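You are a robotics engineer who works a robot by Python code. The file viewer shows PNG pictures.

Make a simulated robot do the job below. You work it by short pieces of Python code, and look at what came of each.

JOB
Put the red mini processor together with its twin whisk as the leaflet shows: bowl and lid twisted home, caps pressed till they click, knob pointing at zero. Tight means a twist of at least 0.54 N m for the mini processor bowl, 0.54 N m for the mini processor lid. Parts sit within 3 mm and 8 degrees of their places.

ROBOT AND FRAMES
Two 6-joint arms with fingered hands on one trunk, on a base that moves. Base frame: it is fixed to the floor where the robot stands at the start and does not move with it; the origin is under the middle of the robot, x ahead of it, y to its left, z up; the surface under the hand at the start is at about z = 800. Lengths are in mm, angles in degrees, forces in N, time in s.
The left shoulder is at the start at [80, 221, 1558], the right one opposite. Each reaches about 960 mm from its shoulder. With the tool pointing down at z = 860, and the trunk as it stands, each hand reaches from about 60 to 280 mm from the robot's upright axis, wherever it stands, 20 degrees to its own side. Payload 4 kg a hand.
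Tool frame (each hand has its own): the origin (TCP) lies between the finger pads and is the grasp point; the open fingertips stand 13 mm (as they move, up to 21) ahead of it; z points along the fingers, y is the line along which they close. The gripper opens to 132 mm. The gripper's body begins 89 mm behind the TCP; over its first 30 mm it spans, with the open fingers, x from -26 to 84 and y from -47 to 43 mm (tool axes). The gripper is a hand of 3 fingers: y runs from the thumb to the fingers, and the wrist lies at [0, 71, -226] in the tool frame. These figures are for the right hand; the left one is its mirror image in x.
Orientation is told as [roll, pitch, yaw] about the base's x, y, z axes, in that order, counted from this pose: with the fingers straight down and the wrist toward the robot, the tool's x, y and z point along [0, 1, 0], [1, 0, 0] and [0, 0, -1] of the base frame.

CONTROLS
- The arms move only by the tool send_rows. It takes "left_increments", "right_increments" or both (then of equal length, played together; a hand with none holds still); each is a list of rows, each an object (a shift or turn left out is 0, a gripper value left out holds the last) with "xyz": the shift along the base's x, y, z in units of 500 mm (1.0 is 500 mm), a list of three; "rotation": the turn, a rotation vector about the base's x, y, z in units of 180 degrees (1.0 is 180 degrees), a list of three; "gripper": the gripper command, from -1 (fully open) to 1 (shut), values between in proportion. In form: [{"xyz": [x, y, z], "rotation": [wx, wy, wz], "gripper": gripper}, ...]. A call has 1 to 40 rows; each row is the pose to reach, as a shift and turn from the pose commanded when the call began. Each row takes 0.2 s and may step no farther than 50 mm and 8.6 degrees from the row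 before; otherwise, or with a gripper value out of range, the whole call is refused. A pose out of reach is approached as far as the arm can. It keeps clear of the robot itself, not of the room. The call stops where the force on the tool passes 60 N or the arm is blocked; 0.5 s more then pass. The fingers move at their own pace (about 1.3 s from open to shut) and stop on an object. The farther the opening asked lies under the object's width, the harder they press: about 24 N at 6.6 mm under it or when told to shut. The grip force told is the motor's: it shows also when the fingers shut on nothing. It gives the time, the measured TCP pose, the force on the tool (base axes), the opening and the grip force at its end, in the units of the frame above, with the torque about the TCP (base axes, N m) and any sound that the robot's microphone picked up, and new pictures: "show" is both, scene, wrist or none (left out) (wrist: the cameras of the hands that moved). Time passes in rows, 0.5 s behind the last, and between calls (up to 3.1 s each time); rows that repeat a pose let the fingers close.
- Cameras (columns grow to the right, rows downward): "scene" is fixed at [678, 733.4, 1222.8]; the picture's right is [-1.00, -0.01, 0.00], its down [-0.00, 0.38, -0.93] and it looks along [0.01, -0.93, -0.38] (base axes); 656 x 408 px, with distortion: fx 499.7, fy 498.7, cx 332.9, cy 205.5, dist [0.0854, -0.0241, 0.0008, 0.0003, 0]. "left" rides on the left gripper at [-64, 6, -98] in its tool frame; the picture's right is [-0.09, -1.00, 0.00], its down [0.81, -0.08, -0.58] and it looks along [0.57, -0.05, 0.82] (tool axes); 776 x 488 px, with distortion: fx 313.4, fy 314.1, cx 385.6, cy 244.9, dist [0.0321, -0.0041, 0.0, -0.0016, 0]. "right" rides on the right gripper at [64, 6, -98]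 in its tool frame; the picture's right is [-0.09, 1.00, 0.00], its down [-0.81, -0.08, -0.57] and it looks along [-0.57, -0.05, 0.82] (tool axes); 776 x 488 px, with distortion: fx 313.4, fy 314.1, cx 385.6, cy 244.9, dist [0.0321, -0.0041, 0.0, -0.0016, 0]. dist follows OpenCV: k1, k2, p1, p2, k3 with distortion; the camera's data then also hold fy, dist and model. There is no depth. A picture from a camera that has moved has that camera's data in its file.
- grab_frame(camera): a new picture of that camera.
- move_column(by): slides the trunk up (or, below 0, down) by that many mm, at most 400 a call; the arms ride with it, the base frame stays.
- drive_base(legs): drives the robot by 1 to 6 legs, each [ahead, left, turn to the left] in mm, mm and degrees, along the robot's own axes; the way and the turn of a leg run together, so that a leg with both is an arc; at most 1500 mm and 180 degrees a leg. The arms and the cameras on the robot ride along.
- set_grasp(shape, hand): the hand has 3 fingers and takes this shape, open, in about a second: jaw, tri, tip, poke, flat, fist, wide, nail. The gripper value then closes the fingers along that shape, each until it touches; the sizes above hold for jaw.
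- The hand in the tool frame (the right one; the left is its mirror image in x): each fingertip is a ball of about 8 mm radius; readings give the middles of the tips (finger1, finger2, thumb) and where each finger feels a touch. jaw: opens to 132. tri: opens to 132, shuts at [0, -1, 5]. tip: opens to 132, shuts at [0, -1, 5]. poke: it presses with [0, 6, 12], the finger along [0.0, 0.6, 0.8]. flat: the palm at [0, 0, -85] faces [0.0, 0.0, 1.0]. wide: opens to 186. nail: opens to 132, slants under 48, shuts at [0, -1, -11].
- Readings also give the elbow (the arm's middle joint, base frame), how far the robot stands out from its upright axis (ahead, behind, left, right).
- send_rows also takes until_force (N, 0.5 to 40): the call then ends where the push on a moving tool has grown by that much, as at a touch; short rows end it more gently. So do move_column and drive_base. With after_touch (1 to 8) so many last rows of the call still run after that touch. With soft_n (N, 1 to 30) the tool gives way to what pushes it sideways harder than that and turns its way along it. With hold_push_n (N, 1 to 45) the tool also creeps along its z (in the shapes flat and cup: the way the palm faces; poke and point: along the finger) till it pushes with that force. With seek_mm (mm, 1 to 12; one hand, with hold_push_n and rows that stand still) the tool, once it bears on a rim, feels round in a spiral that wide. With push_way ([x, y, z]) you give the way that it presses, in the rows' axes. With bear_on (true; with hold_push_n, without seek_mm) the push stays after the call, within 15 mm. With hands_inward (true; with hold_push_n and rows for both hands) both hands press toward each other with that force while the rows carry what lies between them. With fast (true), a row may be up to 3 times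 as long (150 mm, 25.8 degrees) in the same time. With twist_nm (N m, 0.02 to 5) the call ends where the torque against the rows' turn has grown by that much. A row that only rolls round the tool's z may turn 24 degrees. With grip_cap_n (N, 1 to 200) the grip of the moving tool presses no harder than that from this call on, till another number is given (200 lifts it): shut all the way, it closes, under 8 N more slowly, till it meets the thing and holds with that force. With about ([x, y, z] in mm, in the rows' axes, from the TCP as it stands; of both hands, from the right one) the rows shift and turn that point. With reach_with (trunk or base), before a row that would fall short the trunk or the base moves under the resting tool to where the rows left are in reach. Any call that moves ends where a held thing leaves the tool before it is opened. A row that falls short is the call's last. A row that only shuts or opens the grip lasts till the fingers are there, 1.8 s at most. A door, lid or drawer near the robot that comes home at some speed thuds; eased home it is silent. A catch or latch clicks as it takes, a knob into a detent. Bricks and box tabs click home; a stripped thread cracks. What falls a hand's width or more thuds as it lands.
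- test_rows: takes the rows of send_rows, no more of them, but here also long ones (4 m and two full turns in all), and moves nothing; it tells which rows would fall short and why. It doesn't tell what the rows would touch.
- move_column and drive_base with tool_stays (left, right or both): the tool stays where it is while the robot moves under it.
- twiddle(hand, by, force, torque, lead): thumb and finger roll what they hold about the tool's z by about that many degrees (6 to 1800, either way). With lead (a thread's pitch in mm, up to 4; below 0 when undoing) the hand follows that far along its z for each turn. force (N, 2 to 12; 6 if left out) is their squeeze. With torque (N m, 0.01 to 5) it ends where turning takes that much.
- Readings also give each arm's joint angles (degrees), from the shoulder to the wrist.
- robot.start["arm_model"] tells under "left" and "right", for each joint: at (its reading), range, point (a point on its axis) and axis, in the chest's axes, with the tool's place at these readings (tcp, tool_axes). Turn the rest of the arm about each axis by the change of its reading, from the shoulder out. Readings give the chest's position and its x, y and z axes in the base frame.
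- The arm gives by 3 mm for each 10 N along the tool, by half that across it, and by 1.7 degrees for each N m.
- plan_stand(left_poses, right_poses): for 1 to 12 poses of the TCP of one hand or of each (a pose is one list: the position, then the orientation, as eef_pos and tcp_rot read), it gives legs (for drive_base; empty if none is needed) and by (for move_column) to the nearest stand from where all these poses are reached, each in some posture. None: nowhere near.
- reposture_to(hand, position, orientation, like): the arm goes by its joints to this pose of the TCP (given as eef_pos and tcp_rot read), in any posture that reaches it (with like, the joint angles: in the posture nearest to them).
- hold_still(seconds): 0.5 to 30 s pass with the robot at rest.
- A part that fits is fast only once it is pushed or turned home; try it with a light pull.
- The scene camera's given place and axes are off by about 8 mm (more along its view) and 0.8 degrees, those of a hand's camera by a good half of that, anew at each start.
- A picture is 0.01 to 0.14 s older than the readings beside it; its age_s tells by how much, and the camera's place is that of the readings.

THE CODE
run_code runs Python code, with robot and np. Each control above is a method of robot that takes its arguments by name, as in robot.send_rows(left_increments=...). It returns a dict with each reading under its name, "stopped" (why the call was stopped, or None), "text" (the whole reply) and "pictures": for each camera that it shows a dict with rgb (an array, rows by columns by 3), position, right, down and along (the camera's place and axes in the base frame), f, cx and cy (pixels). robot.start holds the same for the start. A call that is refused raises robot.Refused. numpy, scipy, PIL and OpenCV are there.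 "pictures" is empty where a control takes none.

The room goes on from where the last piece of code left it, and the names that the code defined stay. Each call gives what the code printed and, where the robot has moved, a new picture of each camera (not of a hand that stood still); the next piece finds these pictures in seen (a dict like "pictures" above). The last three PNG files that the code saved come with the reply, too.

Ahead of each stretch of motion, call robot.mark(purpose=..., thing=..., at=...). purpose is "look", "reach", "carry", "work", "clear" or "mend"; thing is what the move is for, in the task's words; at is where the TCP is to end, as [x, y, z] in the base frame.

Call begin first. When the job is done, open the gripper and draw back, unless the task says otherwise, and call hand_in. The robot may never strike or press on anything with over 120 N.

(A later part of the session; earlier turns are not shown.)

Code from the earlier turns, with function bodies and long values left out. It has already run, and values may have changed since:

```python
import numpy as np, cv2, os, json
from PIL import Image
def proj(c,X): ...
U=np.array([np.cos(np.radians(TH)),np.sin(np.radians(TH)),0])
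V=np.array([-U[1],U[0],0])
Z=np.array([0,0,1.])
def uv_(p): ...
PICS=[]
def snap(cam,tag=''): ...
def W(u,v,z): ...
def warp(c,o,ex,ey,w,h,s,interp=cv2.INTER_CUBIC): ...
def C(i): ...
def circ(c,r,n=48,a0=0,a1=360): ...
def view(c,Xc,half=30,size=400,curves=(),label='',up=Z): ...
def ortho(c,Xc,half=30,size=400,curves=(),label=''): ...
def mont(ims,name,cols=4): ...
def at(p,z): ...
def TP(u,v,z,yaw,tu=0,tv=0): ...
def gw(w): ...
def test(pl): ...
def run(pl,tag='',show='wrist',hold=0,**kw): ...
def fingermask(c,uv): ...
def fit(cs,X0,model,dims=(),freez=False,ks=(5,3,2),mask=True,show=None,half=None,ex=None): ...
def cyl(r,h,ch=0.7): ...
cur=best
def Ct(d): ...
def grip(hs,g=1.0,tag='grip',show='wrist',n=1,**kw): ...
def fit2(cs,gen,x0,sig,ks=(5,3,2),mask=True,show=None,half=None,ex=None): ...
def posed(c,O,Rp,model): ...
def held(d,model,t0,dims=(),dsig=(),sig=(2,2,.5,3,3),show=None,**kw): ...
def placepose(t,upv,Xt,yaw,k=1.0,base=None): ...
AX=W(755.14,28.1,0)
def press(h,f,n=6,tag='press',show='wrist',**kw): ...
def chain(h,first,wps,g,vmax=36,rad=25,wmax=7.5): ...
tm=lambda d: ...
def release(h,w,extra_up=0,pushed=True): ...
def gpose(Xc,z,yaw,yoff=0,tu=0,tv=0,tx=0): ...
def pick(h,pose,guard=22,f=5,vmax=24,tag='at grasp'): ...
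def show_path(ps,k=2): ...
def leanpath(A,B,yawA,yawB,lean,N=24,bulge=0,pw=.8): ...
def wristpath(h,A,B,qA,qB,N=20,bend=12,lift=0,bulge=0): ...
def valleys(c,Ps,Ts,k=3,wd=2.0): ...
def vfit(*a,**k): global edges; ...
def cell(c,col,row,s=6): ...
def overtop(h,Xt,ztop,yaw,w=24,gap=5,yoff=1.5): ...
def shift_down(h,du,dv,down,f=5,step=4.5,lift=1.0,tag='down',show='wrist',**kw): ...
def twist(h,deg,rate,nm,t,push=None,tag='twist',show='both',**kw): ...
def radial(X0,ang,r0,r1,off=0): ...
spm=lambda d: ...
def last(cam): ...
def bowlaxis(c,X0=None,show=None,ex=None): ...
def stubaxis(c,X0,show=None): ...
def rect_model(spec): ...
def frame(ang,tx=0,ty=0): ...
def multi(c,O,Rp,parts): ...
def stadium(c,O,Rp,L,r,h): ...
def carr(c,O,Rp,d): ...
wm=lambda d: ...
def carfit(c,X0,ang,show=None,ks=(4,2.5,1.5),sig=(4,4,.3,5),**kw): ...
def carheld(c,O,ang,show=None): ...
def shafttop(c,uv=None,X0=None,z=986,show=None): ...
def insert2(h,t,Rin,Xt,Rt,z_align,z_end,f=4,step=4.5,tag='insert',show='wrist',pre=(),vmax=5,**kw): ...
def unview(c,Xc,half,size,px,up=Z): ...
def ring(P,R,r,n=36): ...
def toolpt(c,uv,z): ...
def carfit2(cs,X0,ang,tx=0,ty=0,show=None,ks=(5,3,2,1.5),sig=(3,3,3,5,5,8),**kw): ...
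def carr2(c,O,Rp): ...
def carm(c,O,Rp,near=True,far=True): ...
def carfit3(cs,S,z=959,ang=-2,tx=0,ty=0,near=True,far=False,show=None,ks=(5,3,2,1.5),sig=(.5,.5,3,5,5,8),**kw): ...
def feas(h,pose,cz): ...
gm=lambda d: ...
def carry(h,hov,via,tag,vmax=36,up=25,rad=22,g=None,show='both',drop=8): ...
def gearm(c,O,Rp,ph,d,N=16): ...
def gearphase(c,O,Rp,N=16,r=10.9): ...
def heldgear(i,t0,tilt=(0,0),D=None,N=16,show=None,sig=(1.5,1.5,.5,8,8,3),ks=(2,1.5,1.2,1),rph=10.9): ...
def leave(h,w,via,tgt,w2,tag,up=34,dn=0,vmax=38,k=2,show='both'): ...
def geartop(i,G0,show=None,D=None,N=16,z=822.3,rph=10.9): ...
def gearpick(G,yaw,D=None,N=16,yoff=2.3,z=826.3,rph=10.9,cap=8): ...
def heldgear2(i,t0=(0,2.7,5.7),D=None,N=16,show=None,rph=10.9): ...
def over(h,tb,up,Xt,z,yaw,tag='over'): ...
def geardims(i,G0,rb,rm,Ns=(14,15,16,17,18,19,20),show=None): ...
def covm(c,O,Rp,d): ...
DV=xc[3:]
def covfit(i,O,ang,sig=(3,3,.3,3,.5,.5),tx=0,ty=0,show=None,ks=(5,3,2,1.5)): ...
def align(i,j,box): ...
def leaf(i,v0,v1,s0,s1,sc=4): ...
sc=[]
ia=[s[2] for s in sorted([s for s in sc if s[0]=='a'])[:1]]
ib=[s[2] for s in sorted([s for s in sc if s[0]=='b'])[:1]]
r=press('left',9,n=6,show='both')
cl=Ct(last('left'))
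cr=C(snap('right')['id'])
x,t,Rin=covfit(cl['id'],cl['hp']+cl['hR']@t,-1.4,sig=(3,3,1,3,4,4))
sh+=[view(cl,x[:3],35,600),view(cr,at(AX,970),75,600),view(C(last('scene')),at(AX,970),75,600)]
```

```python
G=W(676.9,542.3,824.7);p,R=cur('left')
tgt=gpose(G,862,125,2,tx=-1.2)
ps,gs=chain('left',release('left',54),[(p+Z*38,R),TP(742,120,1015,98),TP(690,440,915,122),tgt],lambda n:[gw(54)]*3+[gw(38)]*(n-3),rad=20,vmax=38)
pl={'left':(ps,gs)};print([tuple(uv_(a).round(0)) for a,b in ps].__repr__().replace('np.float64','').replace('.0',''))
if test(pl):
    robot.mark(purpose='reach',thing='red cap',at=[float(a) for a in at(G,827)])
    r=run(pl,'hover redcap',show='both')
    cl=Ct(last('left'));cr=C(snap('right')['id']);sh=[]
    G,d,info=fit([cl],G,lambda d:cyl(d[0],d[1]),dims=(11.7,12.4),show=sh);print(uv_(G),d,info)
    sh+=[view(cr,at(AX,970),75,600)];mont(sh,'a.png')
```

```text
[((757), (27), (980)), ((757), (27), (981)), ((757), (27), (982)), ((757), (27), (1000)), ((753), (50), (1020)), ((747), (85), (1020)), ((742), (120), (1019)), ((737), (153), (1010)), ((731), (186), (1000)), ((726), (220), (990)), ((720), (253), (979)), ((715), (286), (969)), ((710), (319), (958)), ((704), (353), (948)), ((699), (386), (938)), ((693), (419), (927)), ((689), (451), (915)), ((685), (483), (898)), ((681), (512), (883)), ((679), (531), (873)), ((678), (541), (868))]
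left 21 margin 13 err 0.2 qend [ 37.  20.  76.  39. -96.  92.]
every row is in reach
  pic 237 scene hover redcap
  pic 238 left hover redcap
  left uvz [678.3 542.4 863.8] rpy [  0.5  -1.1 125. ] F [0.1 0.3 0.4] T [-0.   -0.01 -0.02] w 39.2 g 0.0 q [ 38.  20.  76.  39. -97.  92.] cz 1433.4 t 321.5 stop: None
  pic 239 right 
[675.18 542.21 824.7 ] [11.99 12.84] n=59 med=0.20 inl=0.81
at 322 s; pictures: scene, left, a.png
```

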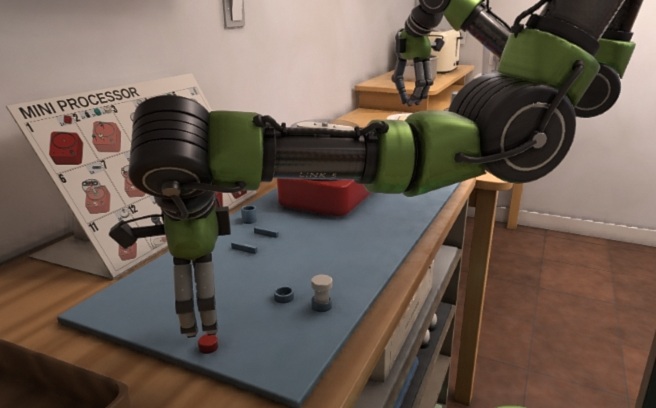

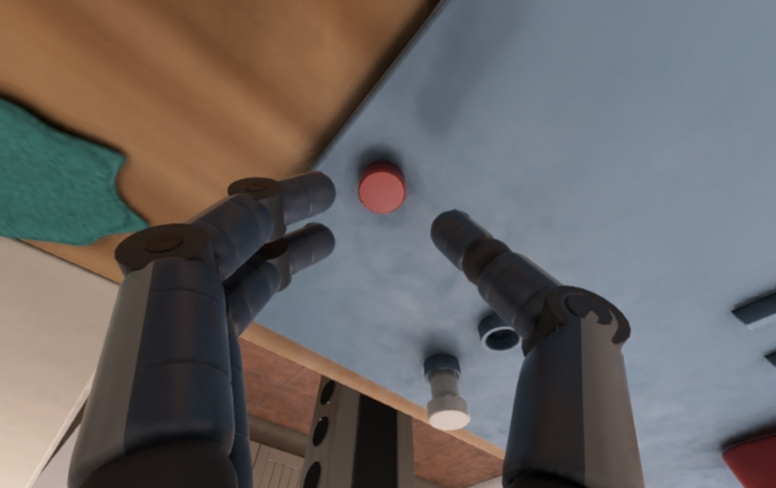

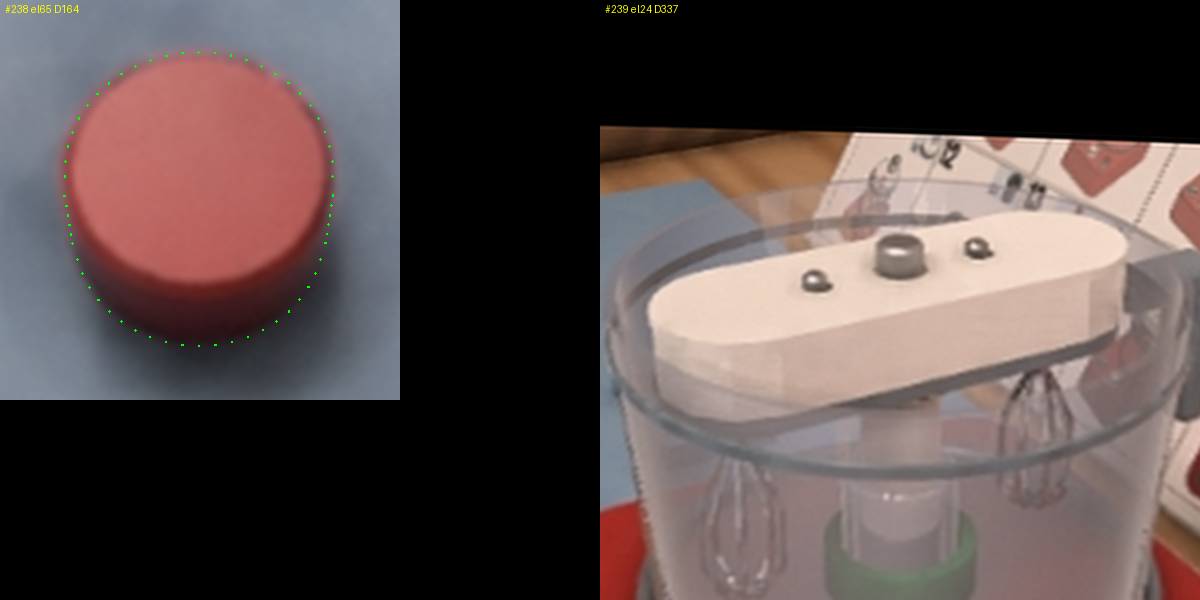

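```python
G,d,info=fit([cl],at(G,825),cyl(12,12.6))
gp=gpose(G,827.6,125,1.7,tx=-1.3);r=pick('left',gp,guard=24,f=2.5);sh=[]
cl=Ct(last('left'));G,d,info=fit([cl],G,cyl(12,12.6),show=sh);t=cl['hR'].T@(G-cl['hp']);print(uv_(G),info,t)
capm=cyl(12,12.6)+[('arc',10.8,0,'near')]
if abs(t[0])<1.8 and abs(t[1]-1.7)<2.5:
    r=grip('left',1.0,grip_cap_n=12,n=2);print(r.get('left_touch'))
    t,up,_=held(last('left'),capm,[t[0]*.5,1.8,t[2],1.3,0],show=sh,ks=(3,2,1.5))
mont(sh,'a.png')
```

```text
left uvz [675.6 541.  850.6] rpy [ -0.3  -1.4 124.8] F [-0.3  0.3 -0.2] T [-0.02 -0.02  0.  ] w 39.2 g 0.0 q [ 37.  19.  76.  39. -95.  91.] cz 1433.4 t 322.8 stop: None
  pic 240 left at grasp
  left uvz [677.3 539.9 829.3] rpy [  0.   -1.1 125.3] F [-0.4 -0.3  0.1] T [ 0.04 -0.01  0.  ] w 39.2 g 0.0 q [ 37.  19.  71.  39. -92.  88.] cz 1433.4 t 324.3 stop: None
   touch None
[675.64 542.24 825.  ] n=59 med=0.30 inl=0.78 [-0.02  2.74  4.36]
  pic 241 left grip
  >> left_mean force: [0.18, 0.22, 0.13] | right_mean force: [-0.08, -0.15, -0.13]
  left uvz [677.2 539.9 829.1] rpy [  0.   -1.1 125.3] F [0.6 0.2 0.3] T [-0.02  0.02 -0.01] w 16.5 g 12.1 q [ 37.  19.  71.  39. -92.  88.] cz 1433.4 t 326.1 stop: None
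   tips [[-11.5, 16.6, 4.6], [11.8, 15.8, 5.0], [-0.3, -14.8, 3.6]]
[[-7.7, 11.6, 5.3], [7.9, 12.8, 4.6], [-0.3, -8.5, 3.8]]
held [0.25 2.98 4.35 3.32 0.32] n=36 med=0.17 inl=0.94
at 326 s; pictures: scene, left, a.png
```

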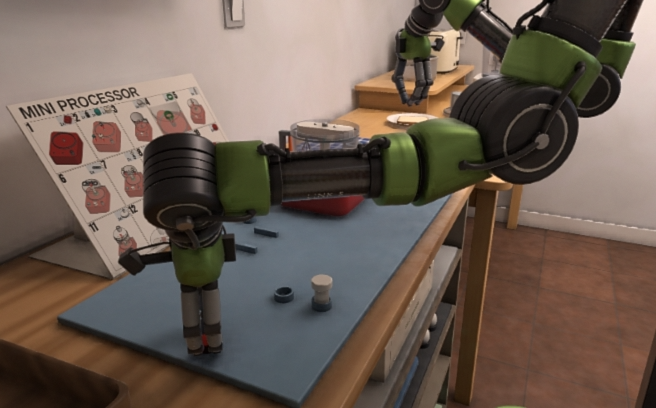

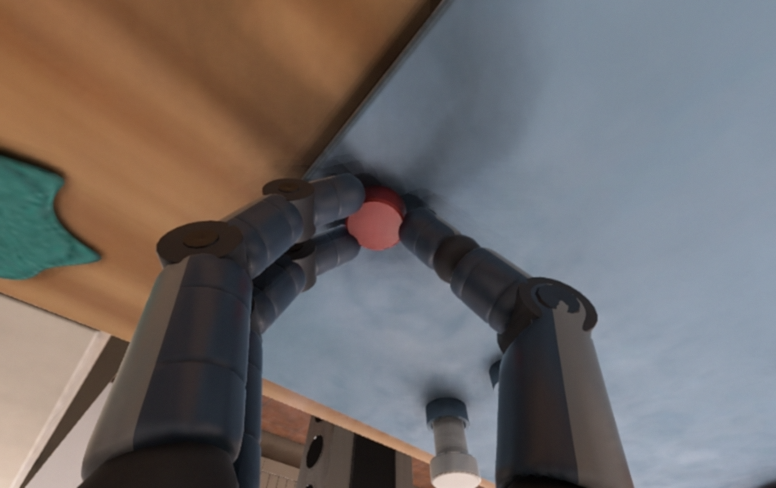

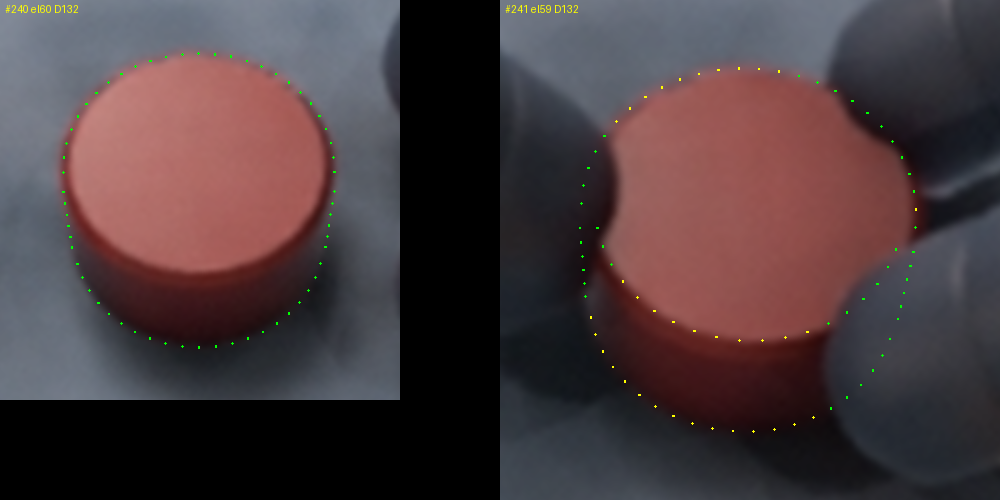

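```python
S=W(756.5,28.0,986)
hov=placepose(t,up,at(S,986+30+12.6),92)
robot.mark(purpose='carry',thing='red cap',at=[float(a) for a in at(S,997)])
r=carry('left',hov,[TP(692,440,915,120),TP(742,120,1034,98),(hov[0]+W(-3,25,3),hov[1])],'cap hover')
cl=Ct(last('left'));cr=C(snap('right')['id']);sh=[]
t,up,_=held(cl['id'],capm,list(t)+[3.3,.3],show=sh,ks=(3,2,1.5),sig=(2,2,.5,6,6))
c=cl;xv,info=fit2([c],lambda c,x:(lambda a:(a[0][~a[2]],a[1][~a[2]]))(stadium(c,x[:3],frame(x[3]),DV[0],DV[1],0)),np.r_[at(S,979.3),-1.7],(2,2,.3,3),show=sh,ks=(4,2.5,1.5));print('cover',uv_(xv[:3]),xv[3],info)
sh.append(view(cl,S,20,500,[circ(at(S,985.3),5.85),circ(at(S,986),5.0),circ(at(S,979.3),5.85)]))
mont(sh,'a.png',3)
```

```text
[((677.0), (539.0), (846.0)), ((681.0), (516.0), (869.0)), ((685.0), (487.0), (886.0)), ((689.0), (459.0), (903.0)), ((694.0), (430.0), (919.0)), ((698.0), (399.0), (930.0)), ((703.0), (368.0), (942.0)), ((708.0), (337.0), (953.0)), ((713.0), (306.0), (965.0)), ((718.0), (275.0), (976.0)), ((723.0), (244.0), (988.0)), ((727.0), (213.0), (999.0)), ((732.0), (182.0), (1011.0)), ((737.0), (151.0), (1022.0)), ((742.0), (119.0), (1032.0)), ((748.0), (87.0), (1035.0)), ((753.0), (56.0), (1035.0)), ((756.0), (35.0), (1034.0)), ((757.0), (25.0), (1033.0))]
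left 19 margin 12 err 0.1 qend [-22.  33.  84.  33. -98. 124.]
every row is in reach
  pic 242 scene cap hover
  pic 243 left cap hover
  left uvz [ 757.1   25.6 1031.9] rpy [-0.2 -3.2 91.9] F [ 0.  -0.3  0.3] T [-0.02 -0.01 -0.01] w 16.6 g 12.1 q [-22.  32.  85.  34. -99. 124.] cz 1433.9 t 331.4 stop: None
[[-12.2, 14.8, 5.8], [12.8, 14.7, 5.1], [-0.3, -14.8, 3.6]] [[-6.8, 12.4, 4.1], [7.4, 12.7, 3.7], [-0.5, -9.0, 2.8]]
  pic 244 right 
held [-0.04  2.96  4.38  2.13 -0.69] n=31 med=0.09 inl=0.97
cover [756.14  28.5  979.29] -1.6836765873032173 n=48 med=0.14 inl=1.00
at 331 s; pictures: scene, left, a.png
```

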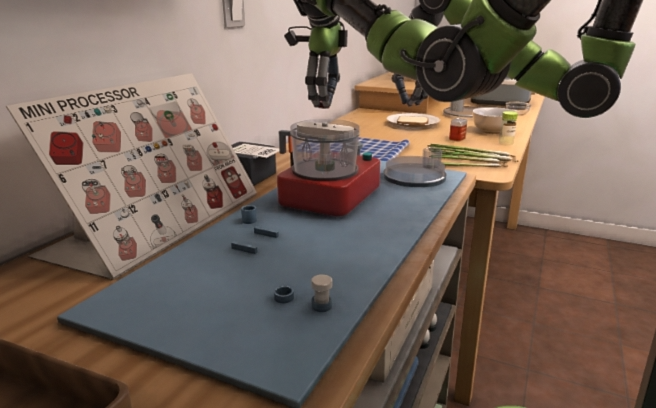

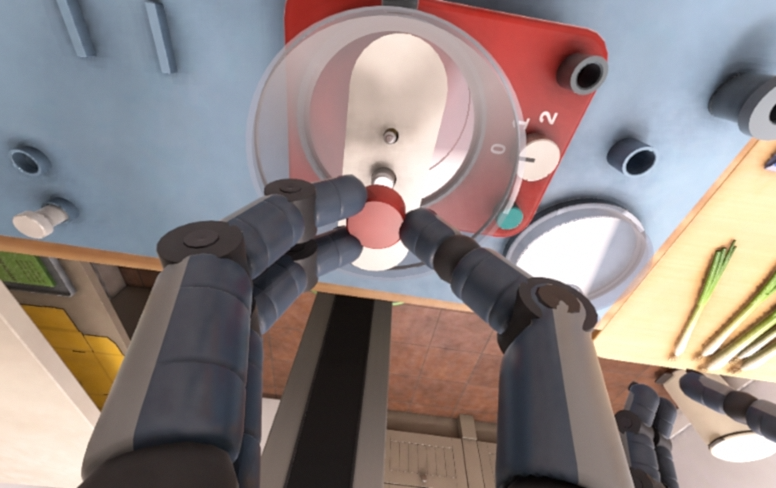

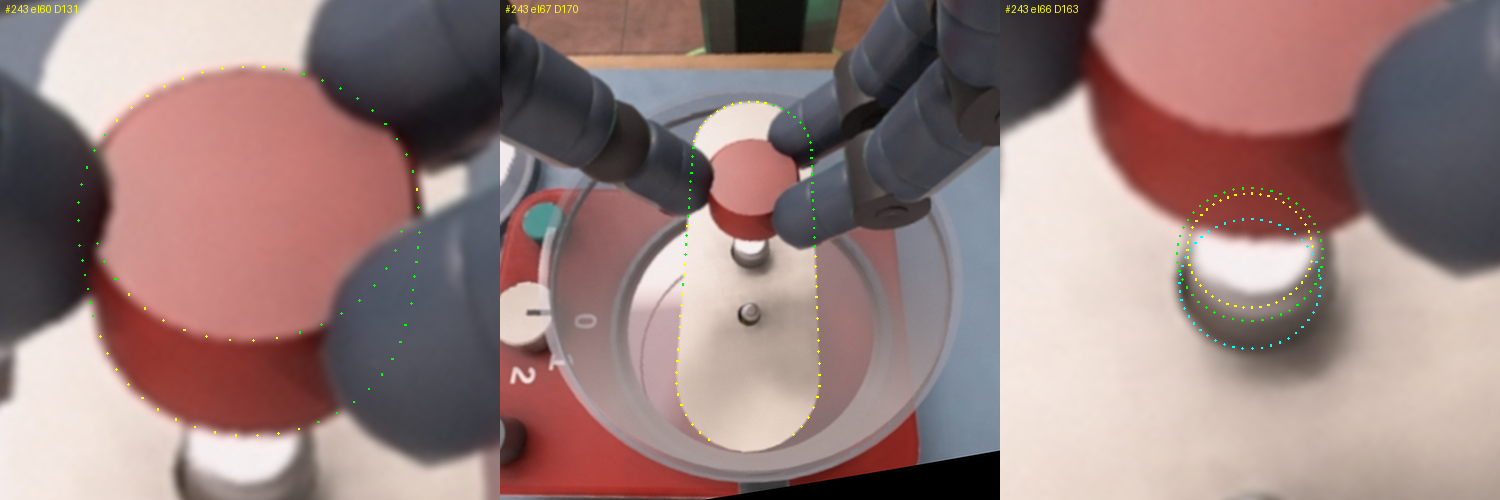

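```python
tb=t-up*12.6;S=W(756.1,28.3,986.5)
r=over('left',tb,up,S,990,92,'over shaft')
cl=Ct(last('left'));cr=C(snap('right')['id']);sh=[]
t,up,_=held(cl['id'],capm,list(t)+[2.1,-.5],show=sh,ks=(3,2,1.5),sig=(2,2,.5,6,6));tb=t-up*12.6
Pg=cl['hp']+cl['hR']@tb;print('cap bottom',uv_(Pg),'axis',uv_(cl['hR']@up).round(3))
def covout(c,O,ang,show=None,sig=(2,2,.3,3)):
    xv,info=fit2([c],lambda c,x:(lambda a:(a[0][~a[2]],a[1][~a[2]]))(stadium(c,x[:3],frame(x[3]),DV[0],DV[1],0)),np.r_[O,ang],sig,show=show,ks=(4,2.5,1.5));print('cover',uv_(xv[:3]),xv[3].round(1),info);return xv
xv=covout(cl,at(S,979.3),-1.7,sh)
sh+=[view(cr,S,25,500,[circ(Pg,12),circ(S,5.85)]),view(C(last('scene')),S,40,500)];mont(sh,'a.png',4)
```

```text
pic 245 scene over shaft
  pic 246 left over shaft
  left uvz [ 755.9   24.1 1007.4] rpy [ 0.4 -2.5 91.9] F [ 0.3 -0.6  0. ] T [-0.02  0.01 -0.01] w 16.6 g 12.1 q [-22.  31.  83.  34. -96. 123.] cz 1433.9 t 332.9 stop: None
  pic 247 right 
held [-0.07  2.91  4.37  2.   -0.91] n=31 med=0.10 inl=0.97
cap bottom [755.92  27.36 990.56] axis [-0.01 -0.01  1.  ]
cover [756.26  27.83 979.33] -1.6 n=53 med=0.14 inl=1.00
at 333 s; pictures: scene, left, a.png
```

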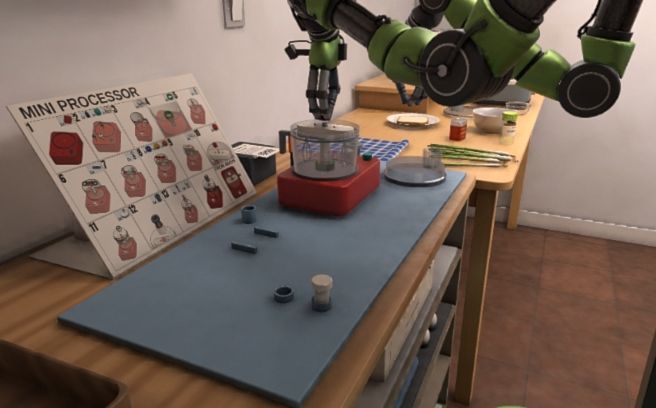

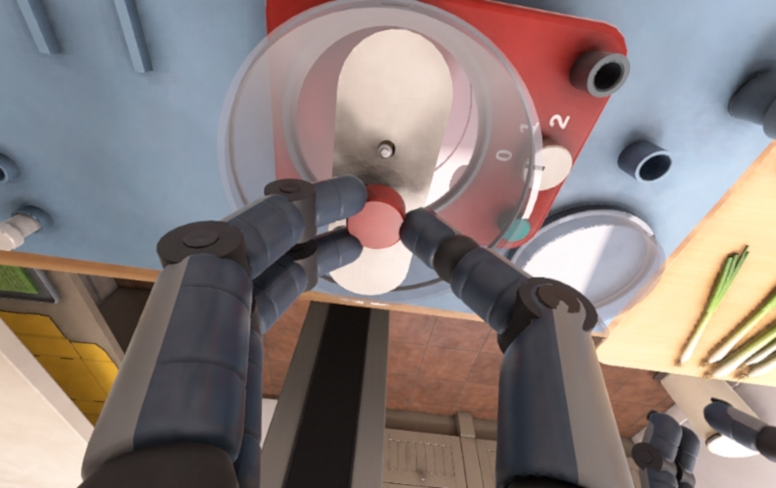

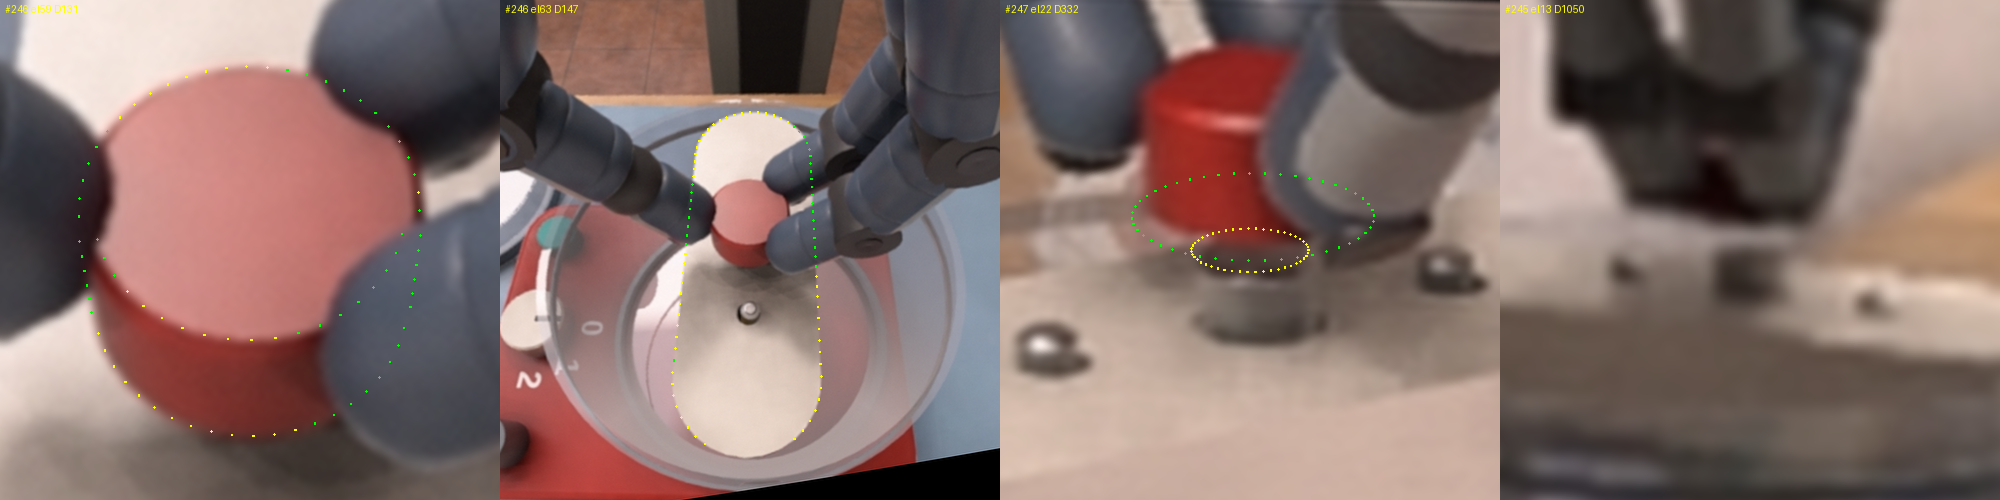

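```python
r=shift_down('left',-.6,.35,16,f=5,step=3,lift=0,tag='cap on',show='both');print(r['left_fingertips'],r.get('left_touch'))
cl=Ct(last('left'));cr=C(snap('right')['id']);sh=[]
t,up,_=held(cl['id'],capm,list(t)+[2.1,-.5],show=sh,ks=(3,2,1.5),sig=(2,2,.8,6,6));tb=t-up*12.6
Pg=cl['hp']+cl['hR']@tb;print('cap bottom',uv_(Pg),'axis',uv_(cl['hR']@up).round(3))
xv=covout(cl,at(S,979.3),-1.7,sh)
sh+=[view(cr,S,25,500,[circ(Pg,12),circ(S,5.85)]),view(C(last('scene')),S,40,500)];mont(sh,'a.png',4)
```

```text
pic 248 scene cap on
  pic 249 left cap on
  left uvz [755.5  24.  994.7] rpy [ 0.4 -2.5 91.8] F [0.  0.9 1. ] T [-0.01 -0.    0.  ] w 17.5 g 12.4 q [-22.  30.  82.  34. -95. 122.] cz 1433.8 t 335.4 stop: stopped in row 8 (left hand): the force on the tool changed by as much as was asked; the commanded pose now lies on the row's line, as far along as the tool got
[[-11.3, 14.6, 4.5], [12.2, 15.0, 4.4], [-0.3, -14.8, 3.6]] [[-8.0, 11.6, 4.0], [7.7, 10.6, 3.6], [0.4, -8.3, 2.6]]
  pic 250 right 
held [ 0.1   2.67  4.27  2.75 -0.02] n=31 med=0.16 inl=0.90
cap bottom [755.2   26.81 977.94] axis [0.01 0.01 1.  ]
cover [756.63  26.67 979.  ] -1.7 n=55 med=0.18 inl=0.98
at 335 s; pictures: scene, left, a.png
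```

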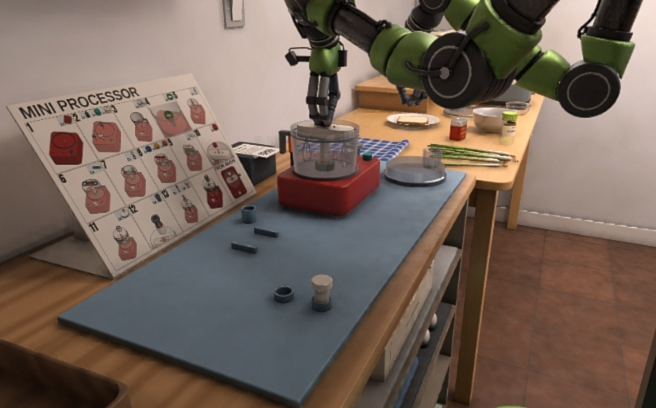

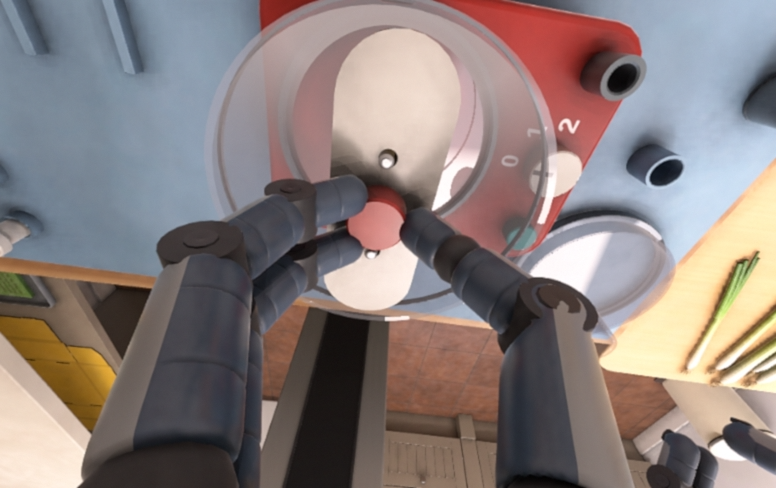

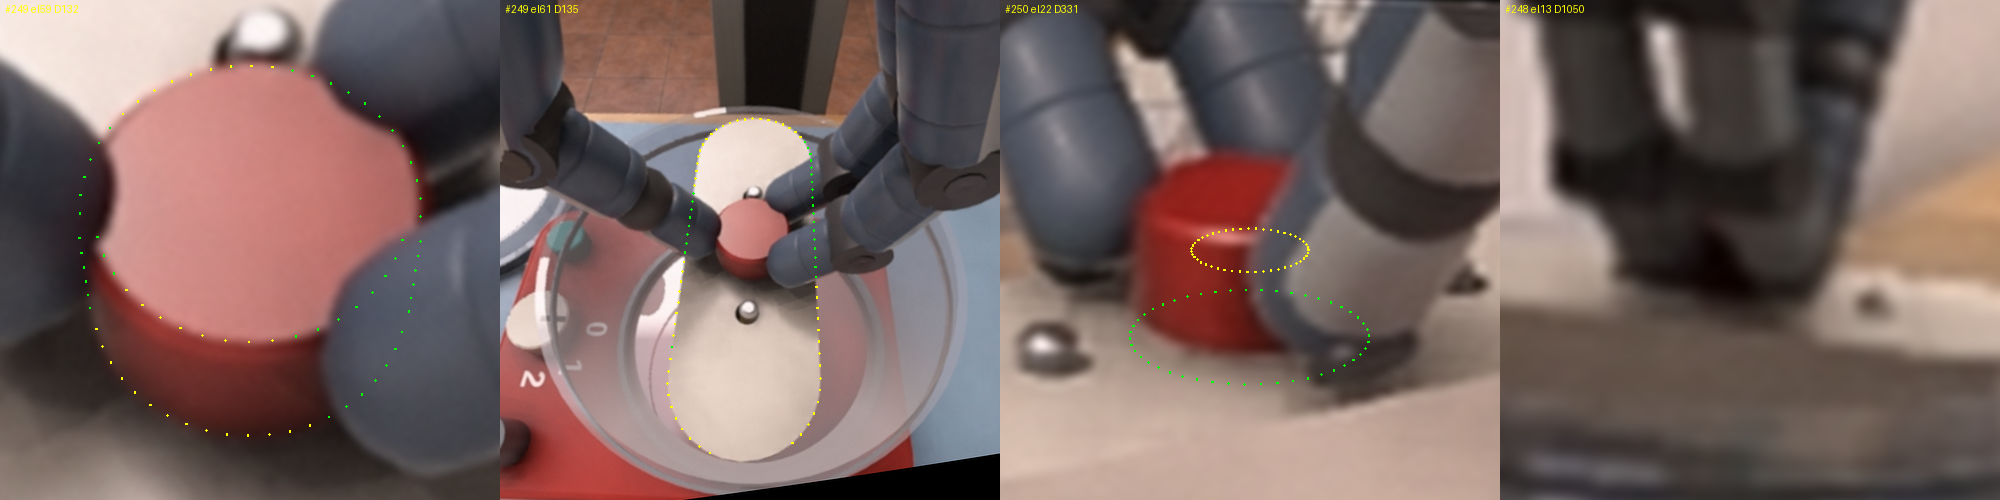

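```python
p,R=cur('left');Ptop=p+R@t;print(uv_(Ptop))
robot.mark(purpose='work',thing='red cap',at=[float(a) for a in Ptop+Z*12])
r=overtop('left',Ptop,Ptop[2],92,w=27,gap=5,yoff=1.5);print(r['left_fingertips'],r.get('left_touch'))
cl=Ct(last('left'));cr=C(snap('right')['id'])
mont([view(cl,Ptop,30,500),view(cr,Ptop,30,500)],'a.png')
```

```text
[755.28  26.87 990.54]
  pic 251 left over top
  >> left_mean force: [0.03, -0.08, 0.1] | right_mean force: [0.0, -0.02, -0.02]
  left uvz [ 754.8   27.3 1010.6] rpy [ 0.4 -0.  92.1] F [-0.4 -0.4 -0.1] T [ 0.03  0.03 -0.02] w 0.0 g 12.1 q [-20.  30.  85.  37. -96. 123.] cz 1433.9 t 339.0 stop: None
[[-11.7, 3.1, 5.8], [11.5, 6.6, 4.8], [-0.6, -4.0, 4.0]] None
  pic 252 right
at 339 s; pictures: scene, left, a.png
```

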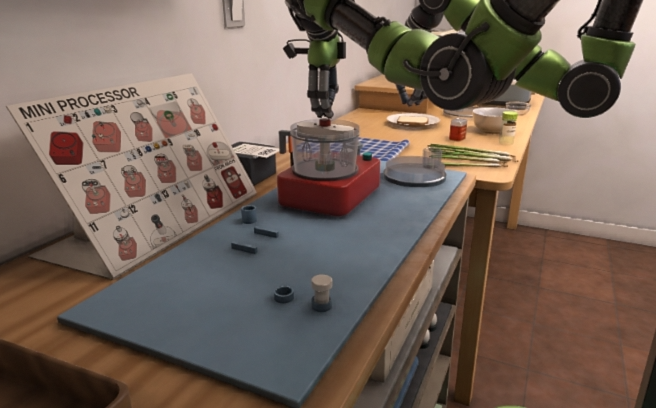

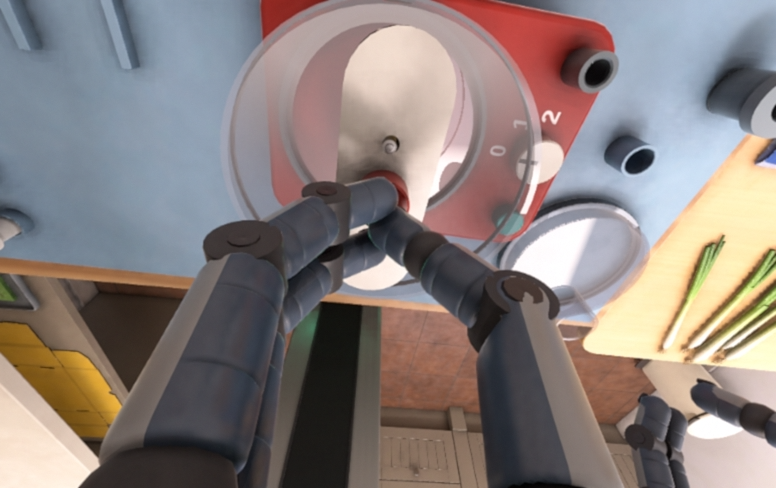

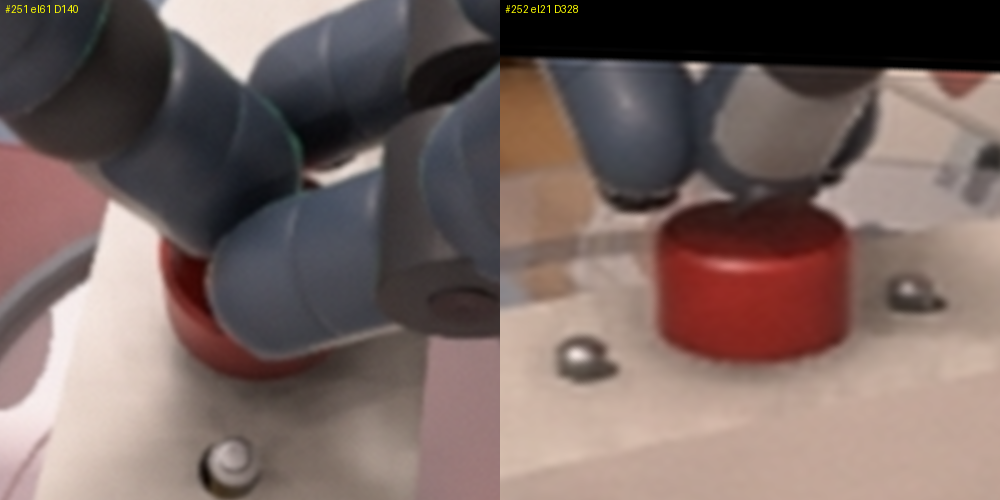

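```python
r=press('left',25,n=10,show='both');print(r['left_fingertips'],r.get('left_touch'))
cl=Ct(last('left'));cr=C(snap('right')['id'])
mont([view(cl,Ptop,30,500),view(cr,Ptop,30,500),view(C(252),Ptop,30,500)],'a.png')
```

```text
pic 253 scene press
  pic 254 left press
  >> left_mean force: [0.18, 1.08, 18.42] | right_mean force: [-0.08, 0.02, 0.09] | heard: snap
  left uvz [ 756.6   25.  1004.6] rpy [-0.2  0.3 92.1] F [-0.1  1.8 24.4] T [ 0.02 -0.04 -0.02] w 0.0 g 12.1 q [-20.  30.  84.  37. -94. 122.] cz 1434.5 t 341.5 stop: None
[[-12.4, 2.2, 4.5], [12.0, 4.1, 3.0], [0.6, -2.4, 2.5]] [None, None, [0.1, -1.1, 8.3]]
  pic 255 right
at 342 s; pictures: scene, left, a.png
```

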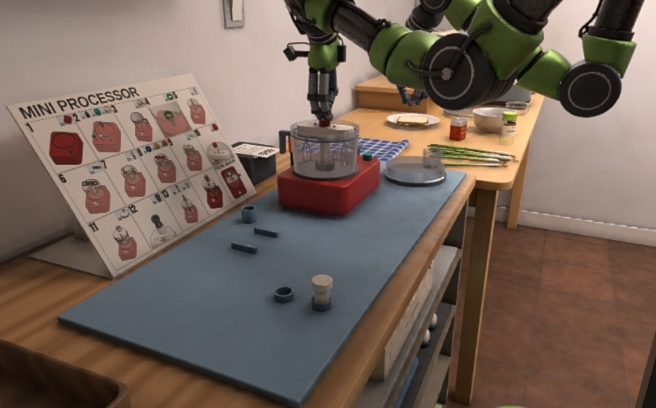

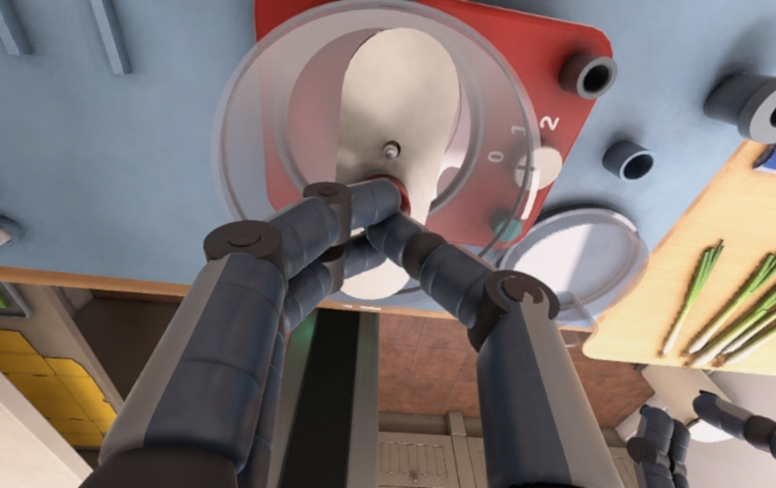

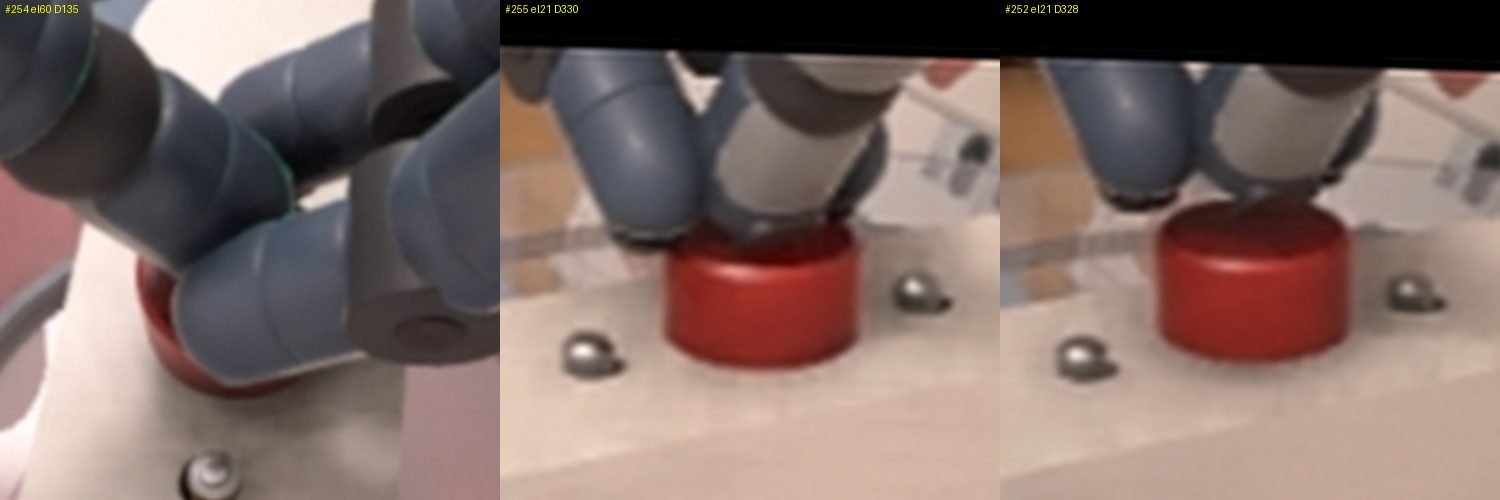

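```python
Lc=W(621,-206,828)
mont([view(C(134),Lc,100,650),view(C(255),Lc,100,650),view(C(176),Lc+Z*15,100,650),view(C(253),Lc+Z*15,100,650),view(C(254),Lc+Z*15,100,650),ortho(C(134),at(Lc,844),100,650)],'a.png',3)
print([(d['id'],d['cam'],d.get('tag')) for d in PICS if d['cam']=='right' and d['id']<120])
```

```text
[(1, 'right', 'start'), (4, 'right', 'raised'), (8, 'right', 'high'), (10, 'right', 'low'), (12, 'right', 'prehover'), (15, 'right', 'hover'), (16, 'right', 'at grasp'), (18, 'right', 'gripped'), (20, 'right', 'hover shaft'), (22, 'right', 'insert'), (23, 'right', 'press'), (25, 'right', 'hover teal pin'), (35, 'right', 'now'), (46, 'right', 'hover cap/bowl'), (48, 'right', 'at grasp'), (49, 'right', 'grip'), (50, 'right', 'hover pin'), (51, 'right', 'insert'), (52, 'right', 'press'), (53, 'right', 'over top'), (54, 'right', 'press'), (55, 'right', 'over green'), (64, 'right', 'bowl seated'), (67, 'right', 'bowl seated'), (80, 'right', 'hover ring/spindle'), (83, 'right', 'approach'), (85, 'right', 'at grasp'), (87, 'right', 'grip'), (90, 'right', 'ring hover'), (92, 'right', 'insert'), (93, 'right', 'ring let go'), (97, 'right', 'spindle hover'), (102, 'right', 'hover carrier'), (114, 'right', 'whisk'), (115, 'right', 'at grasp'), (116, 'right', 'grip'), (119, 'right', 'lifted')]
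at 342 s; pictures: a.png
```

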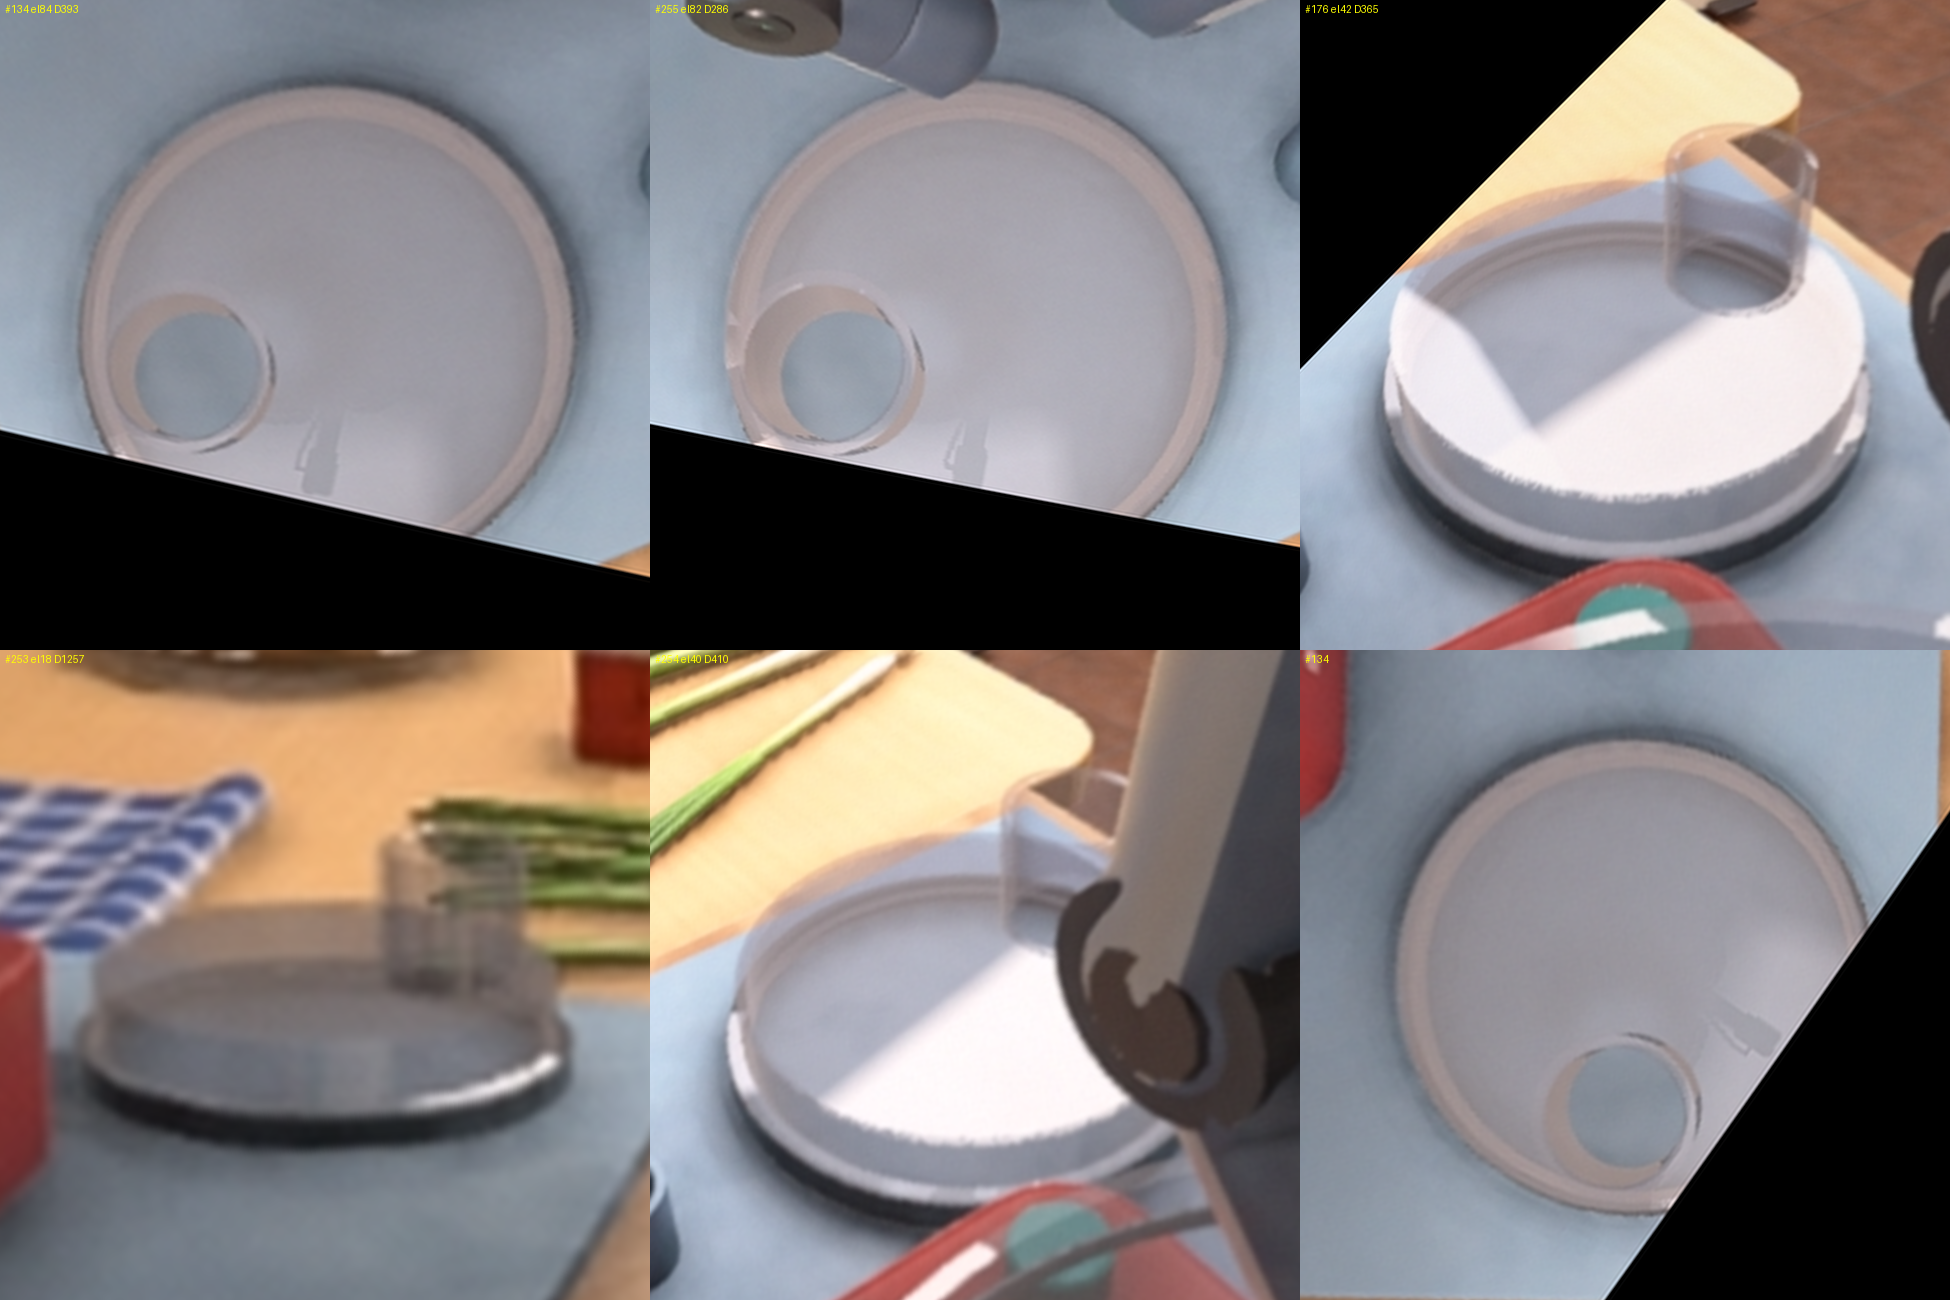

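```python
sh=[];cs=[C(134),C(255),C(176),C(173),C(190)]
Lq,d,info=fit([C(134),C(255)],W(621,-206.5,822),lambda d:[('arc',d[0],0,'all')],dims=(75.5,),ks=(4,2,1.5),show=sh);print('skirt',uv_(Lq),d,info)
cl_=[C(176),C(173),C(190)]
x,info=fit2(cl_,lambda c,x:posed(c,at(x[:2],0),np.eye(3),[('arc',x[2],x[3],(-75,75)),('arc',x[4],x[5],(-80,80)),('arc',x[4],x[5],(110,250))]),np.r_[Lq[:2],d[0],822,71.5,841],(1.5,1.5,.3,3,1,4),ks=(5,3,2),show=sh);print(uv_(at(x[:2],0)),x[2:],info)
zt=x[5]
T0,dT,info=fit([C(134),C(255)],at(Lq+W(-43,0,0),zt-1),lambda d:[('arc',d[0],0,(100,330))],dims=(19.5,),ks=(4,2,1.5),show=sh);print('tube foot',uv_(T0),dT,info,uv_(T0-Lq))
mont(sh,'a.png',4)
```

```text
skirt [ 621.68 -206.29  822.  ] [76.65] n=146 med=0.20 inl=0.82
[ 619.96 -206.79    0.  ] [ 76.63 824.51  71.68 845.5 ] n=364 med=0.53 inl=0.58
tube foot [ 580.56 -206.82  844.5 ] [19.17] n=101 med=0.41 inl=0.73 [-41.12  -0.52  22.5 ]
at 342 s; pictures: a.png
```

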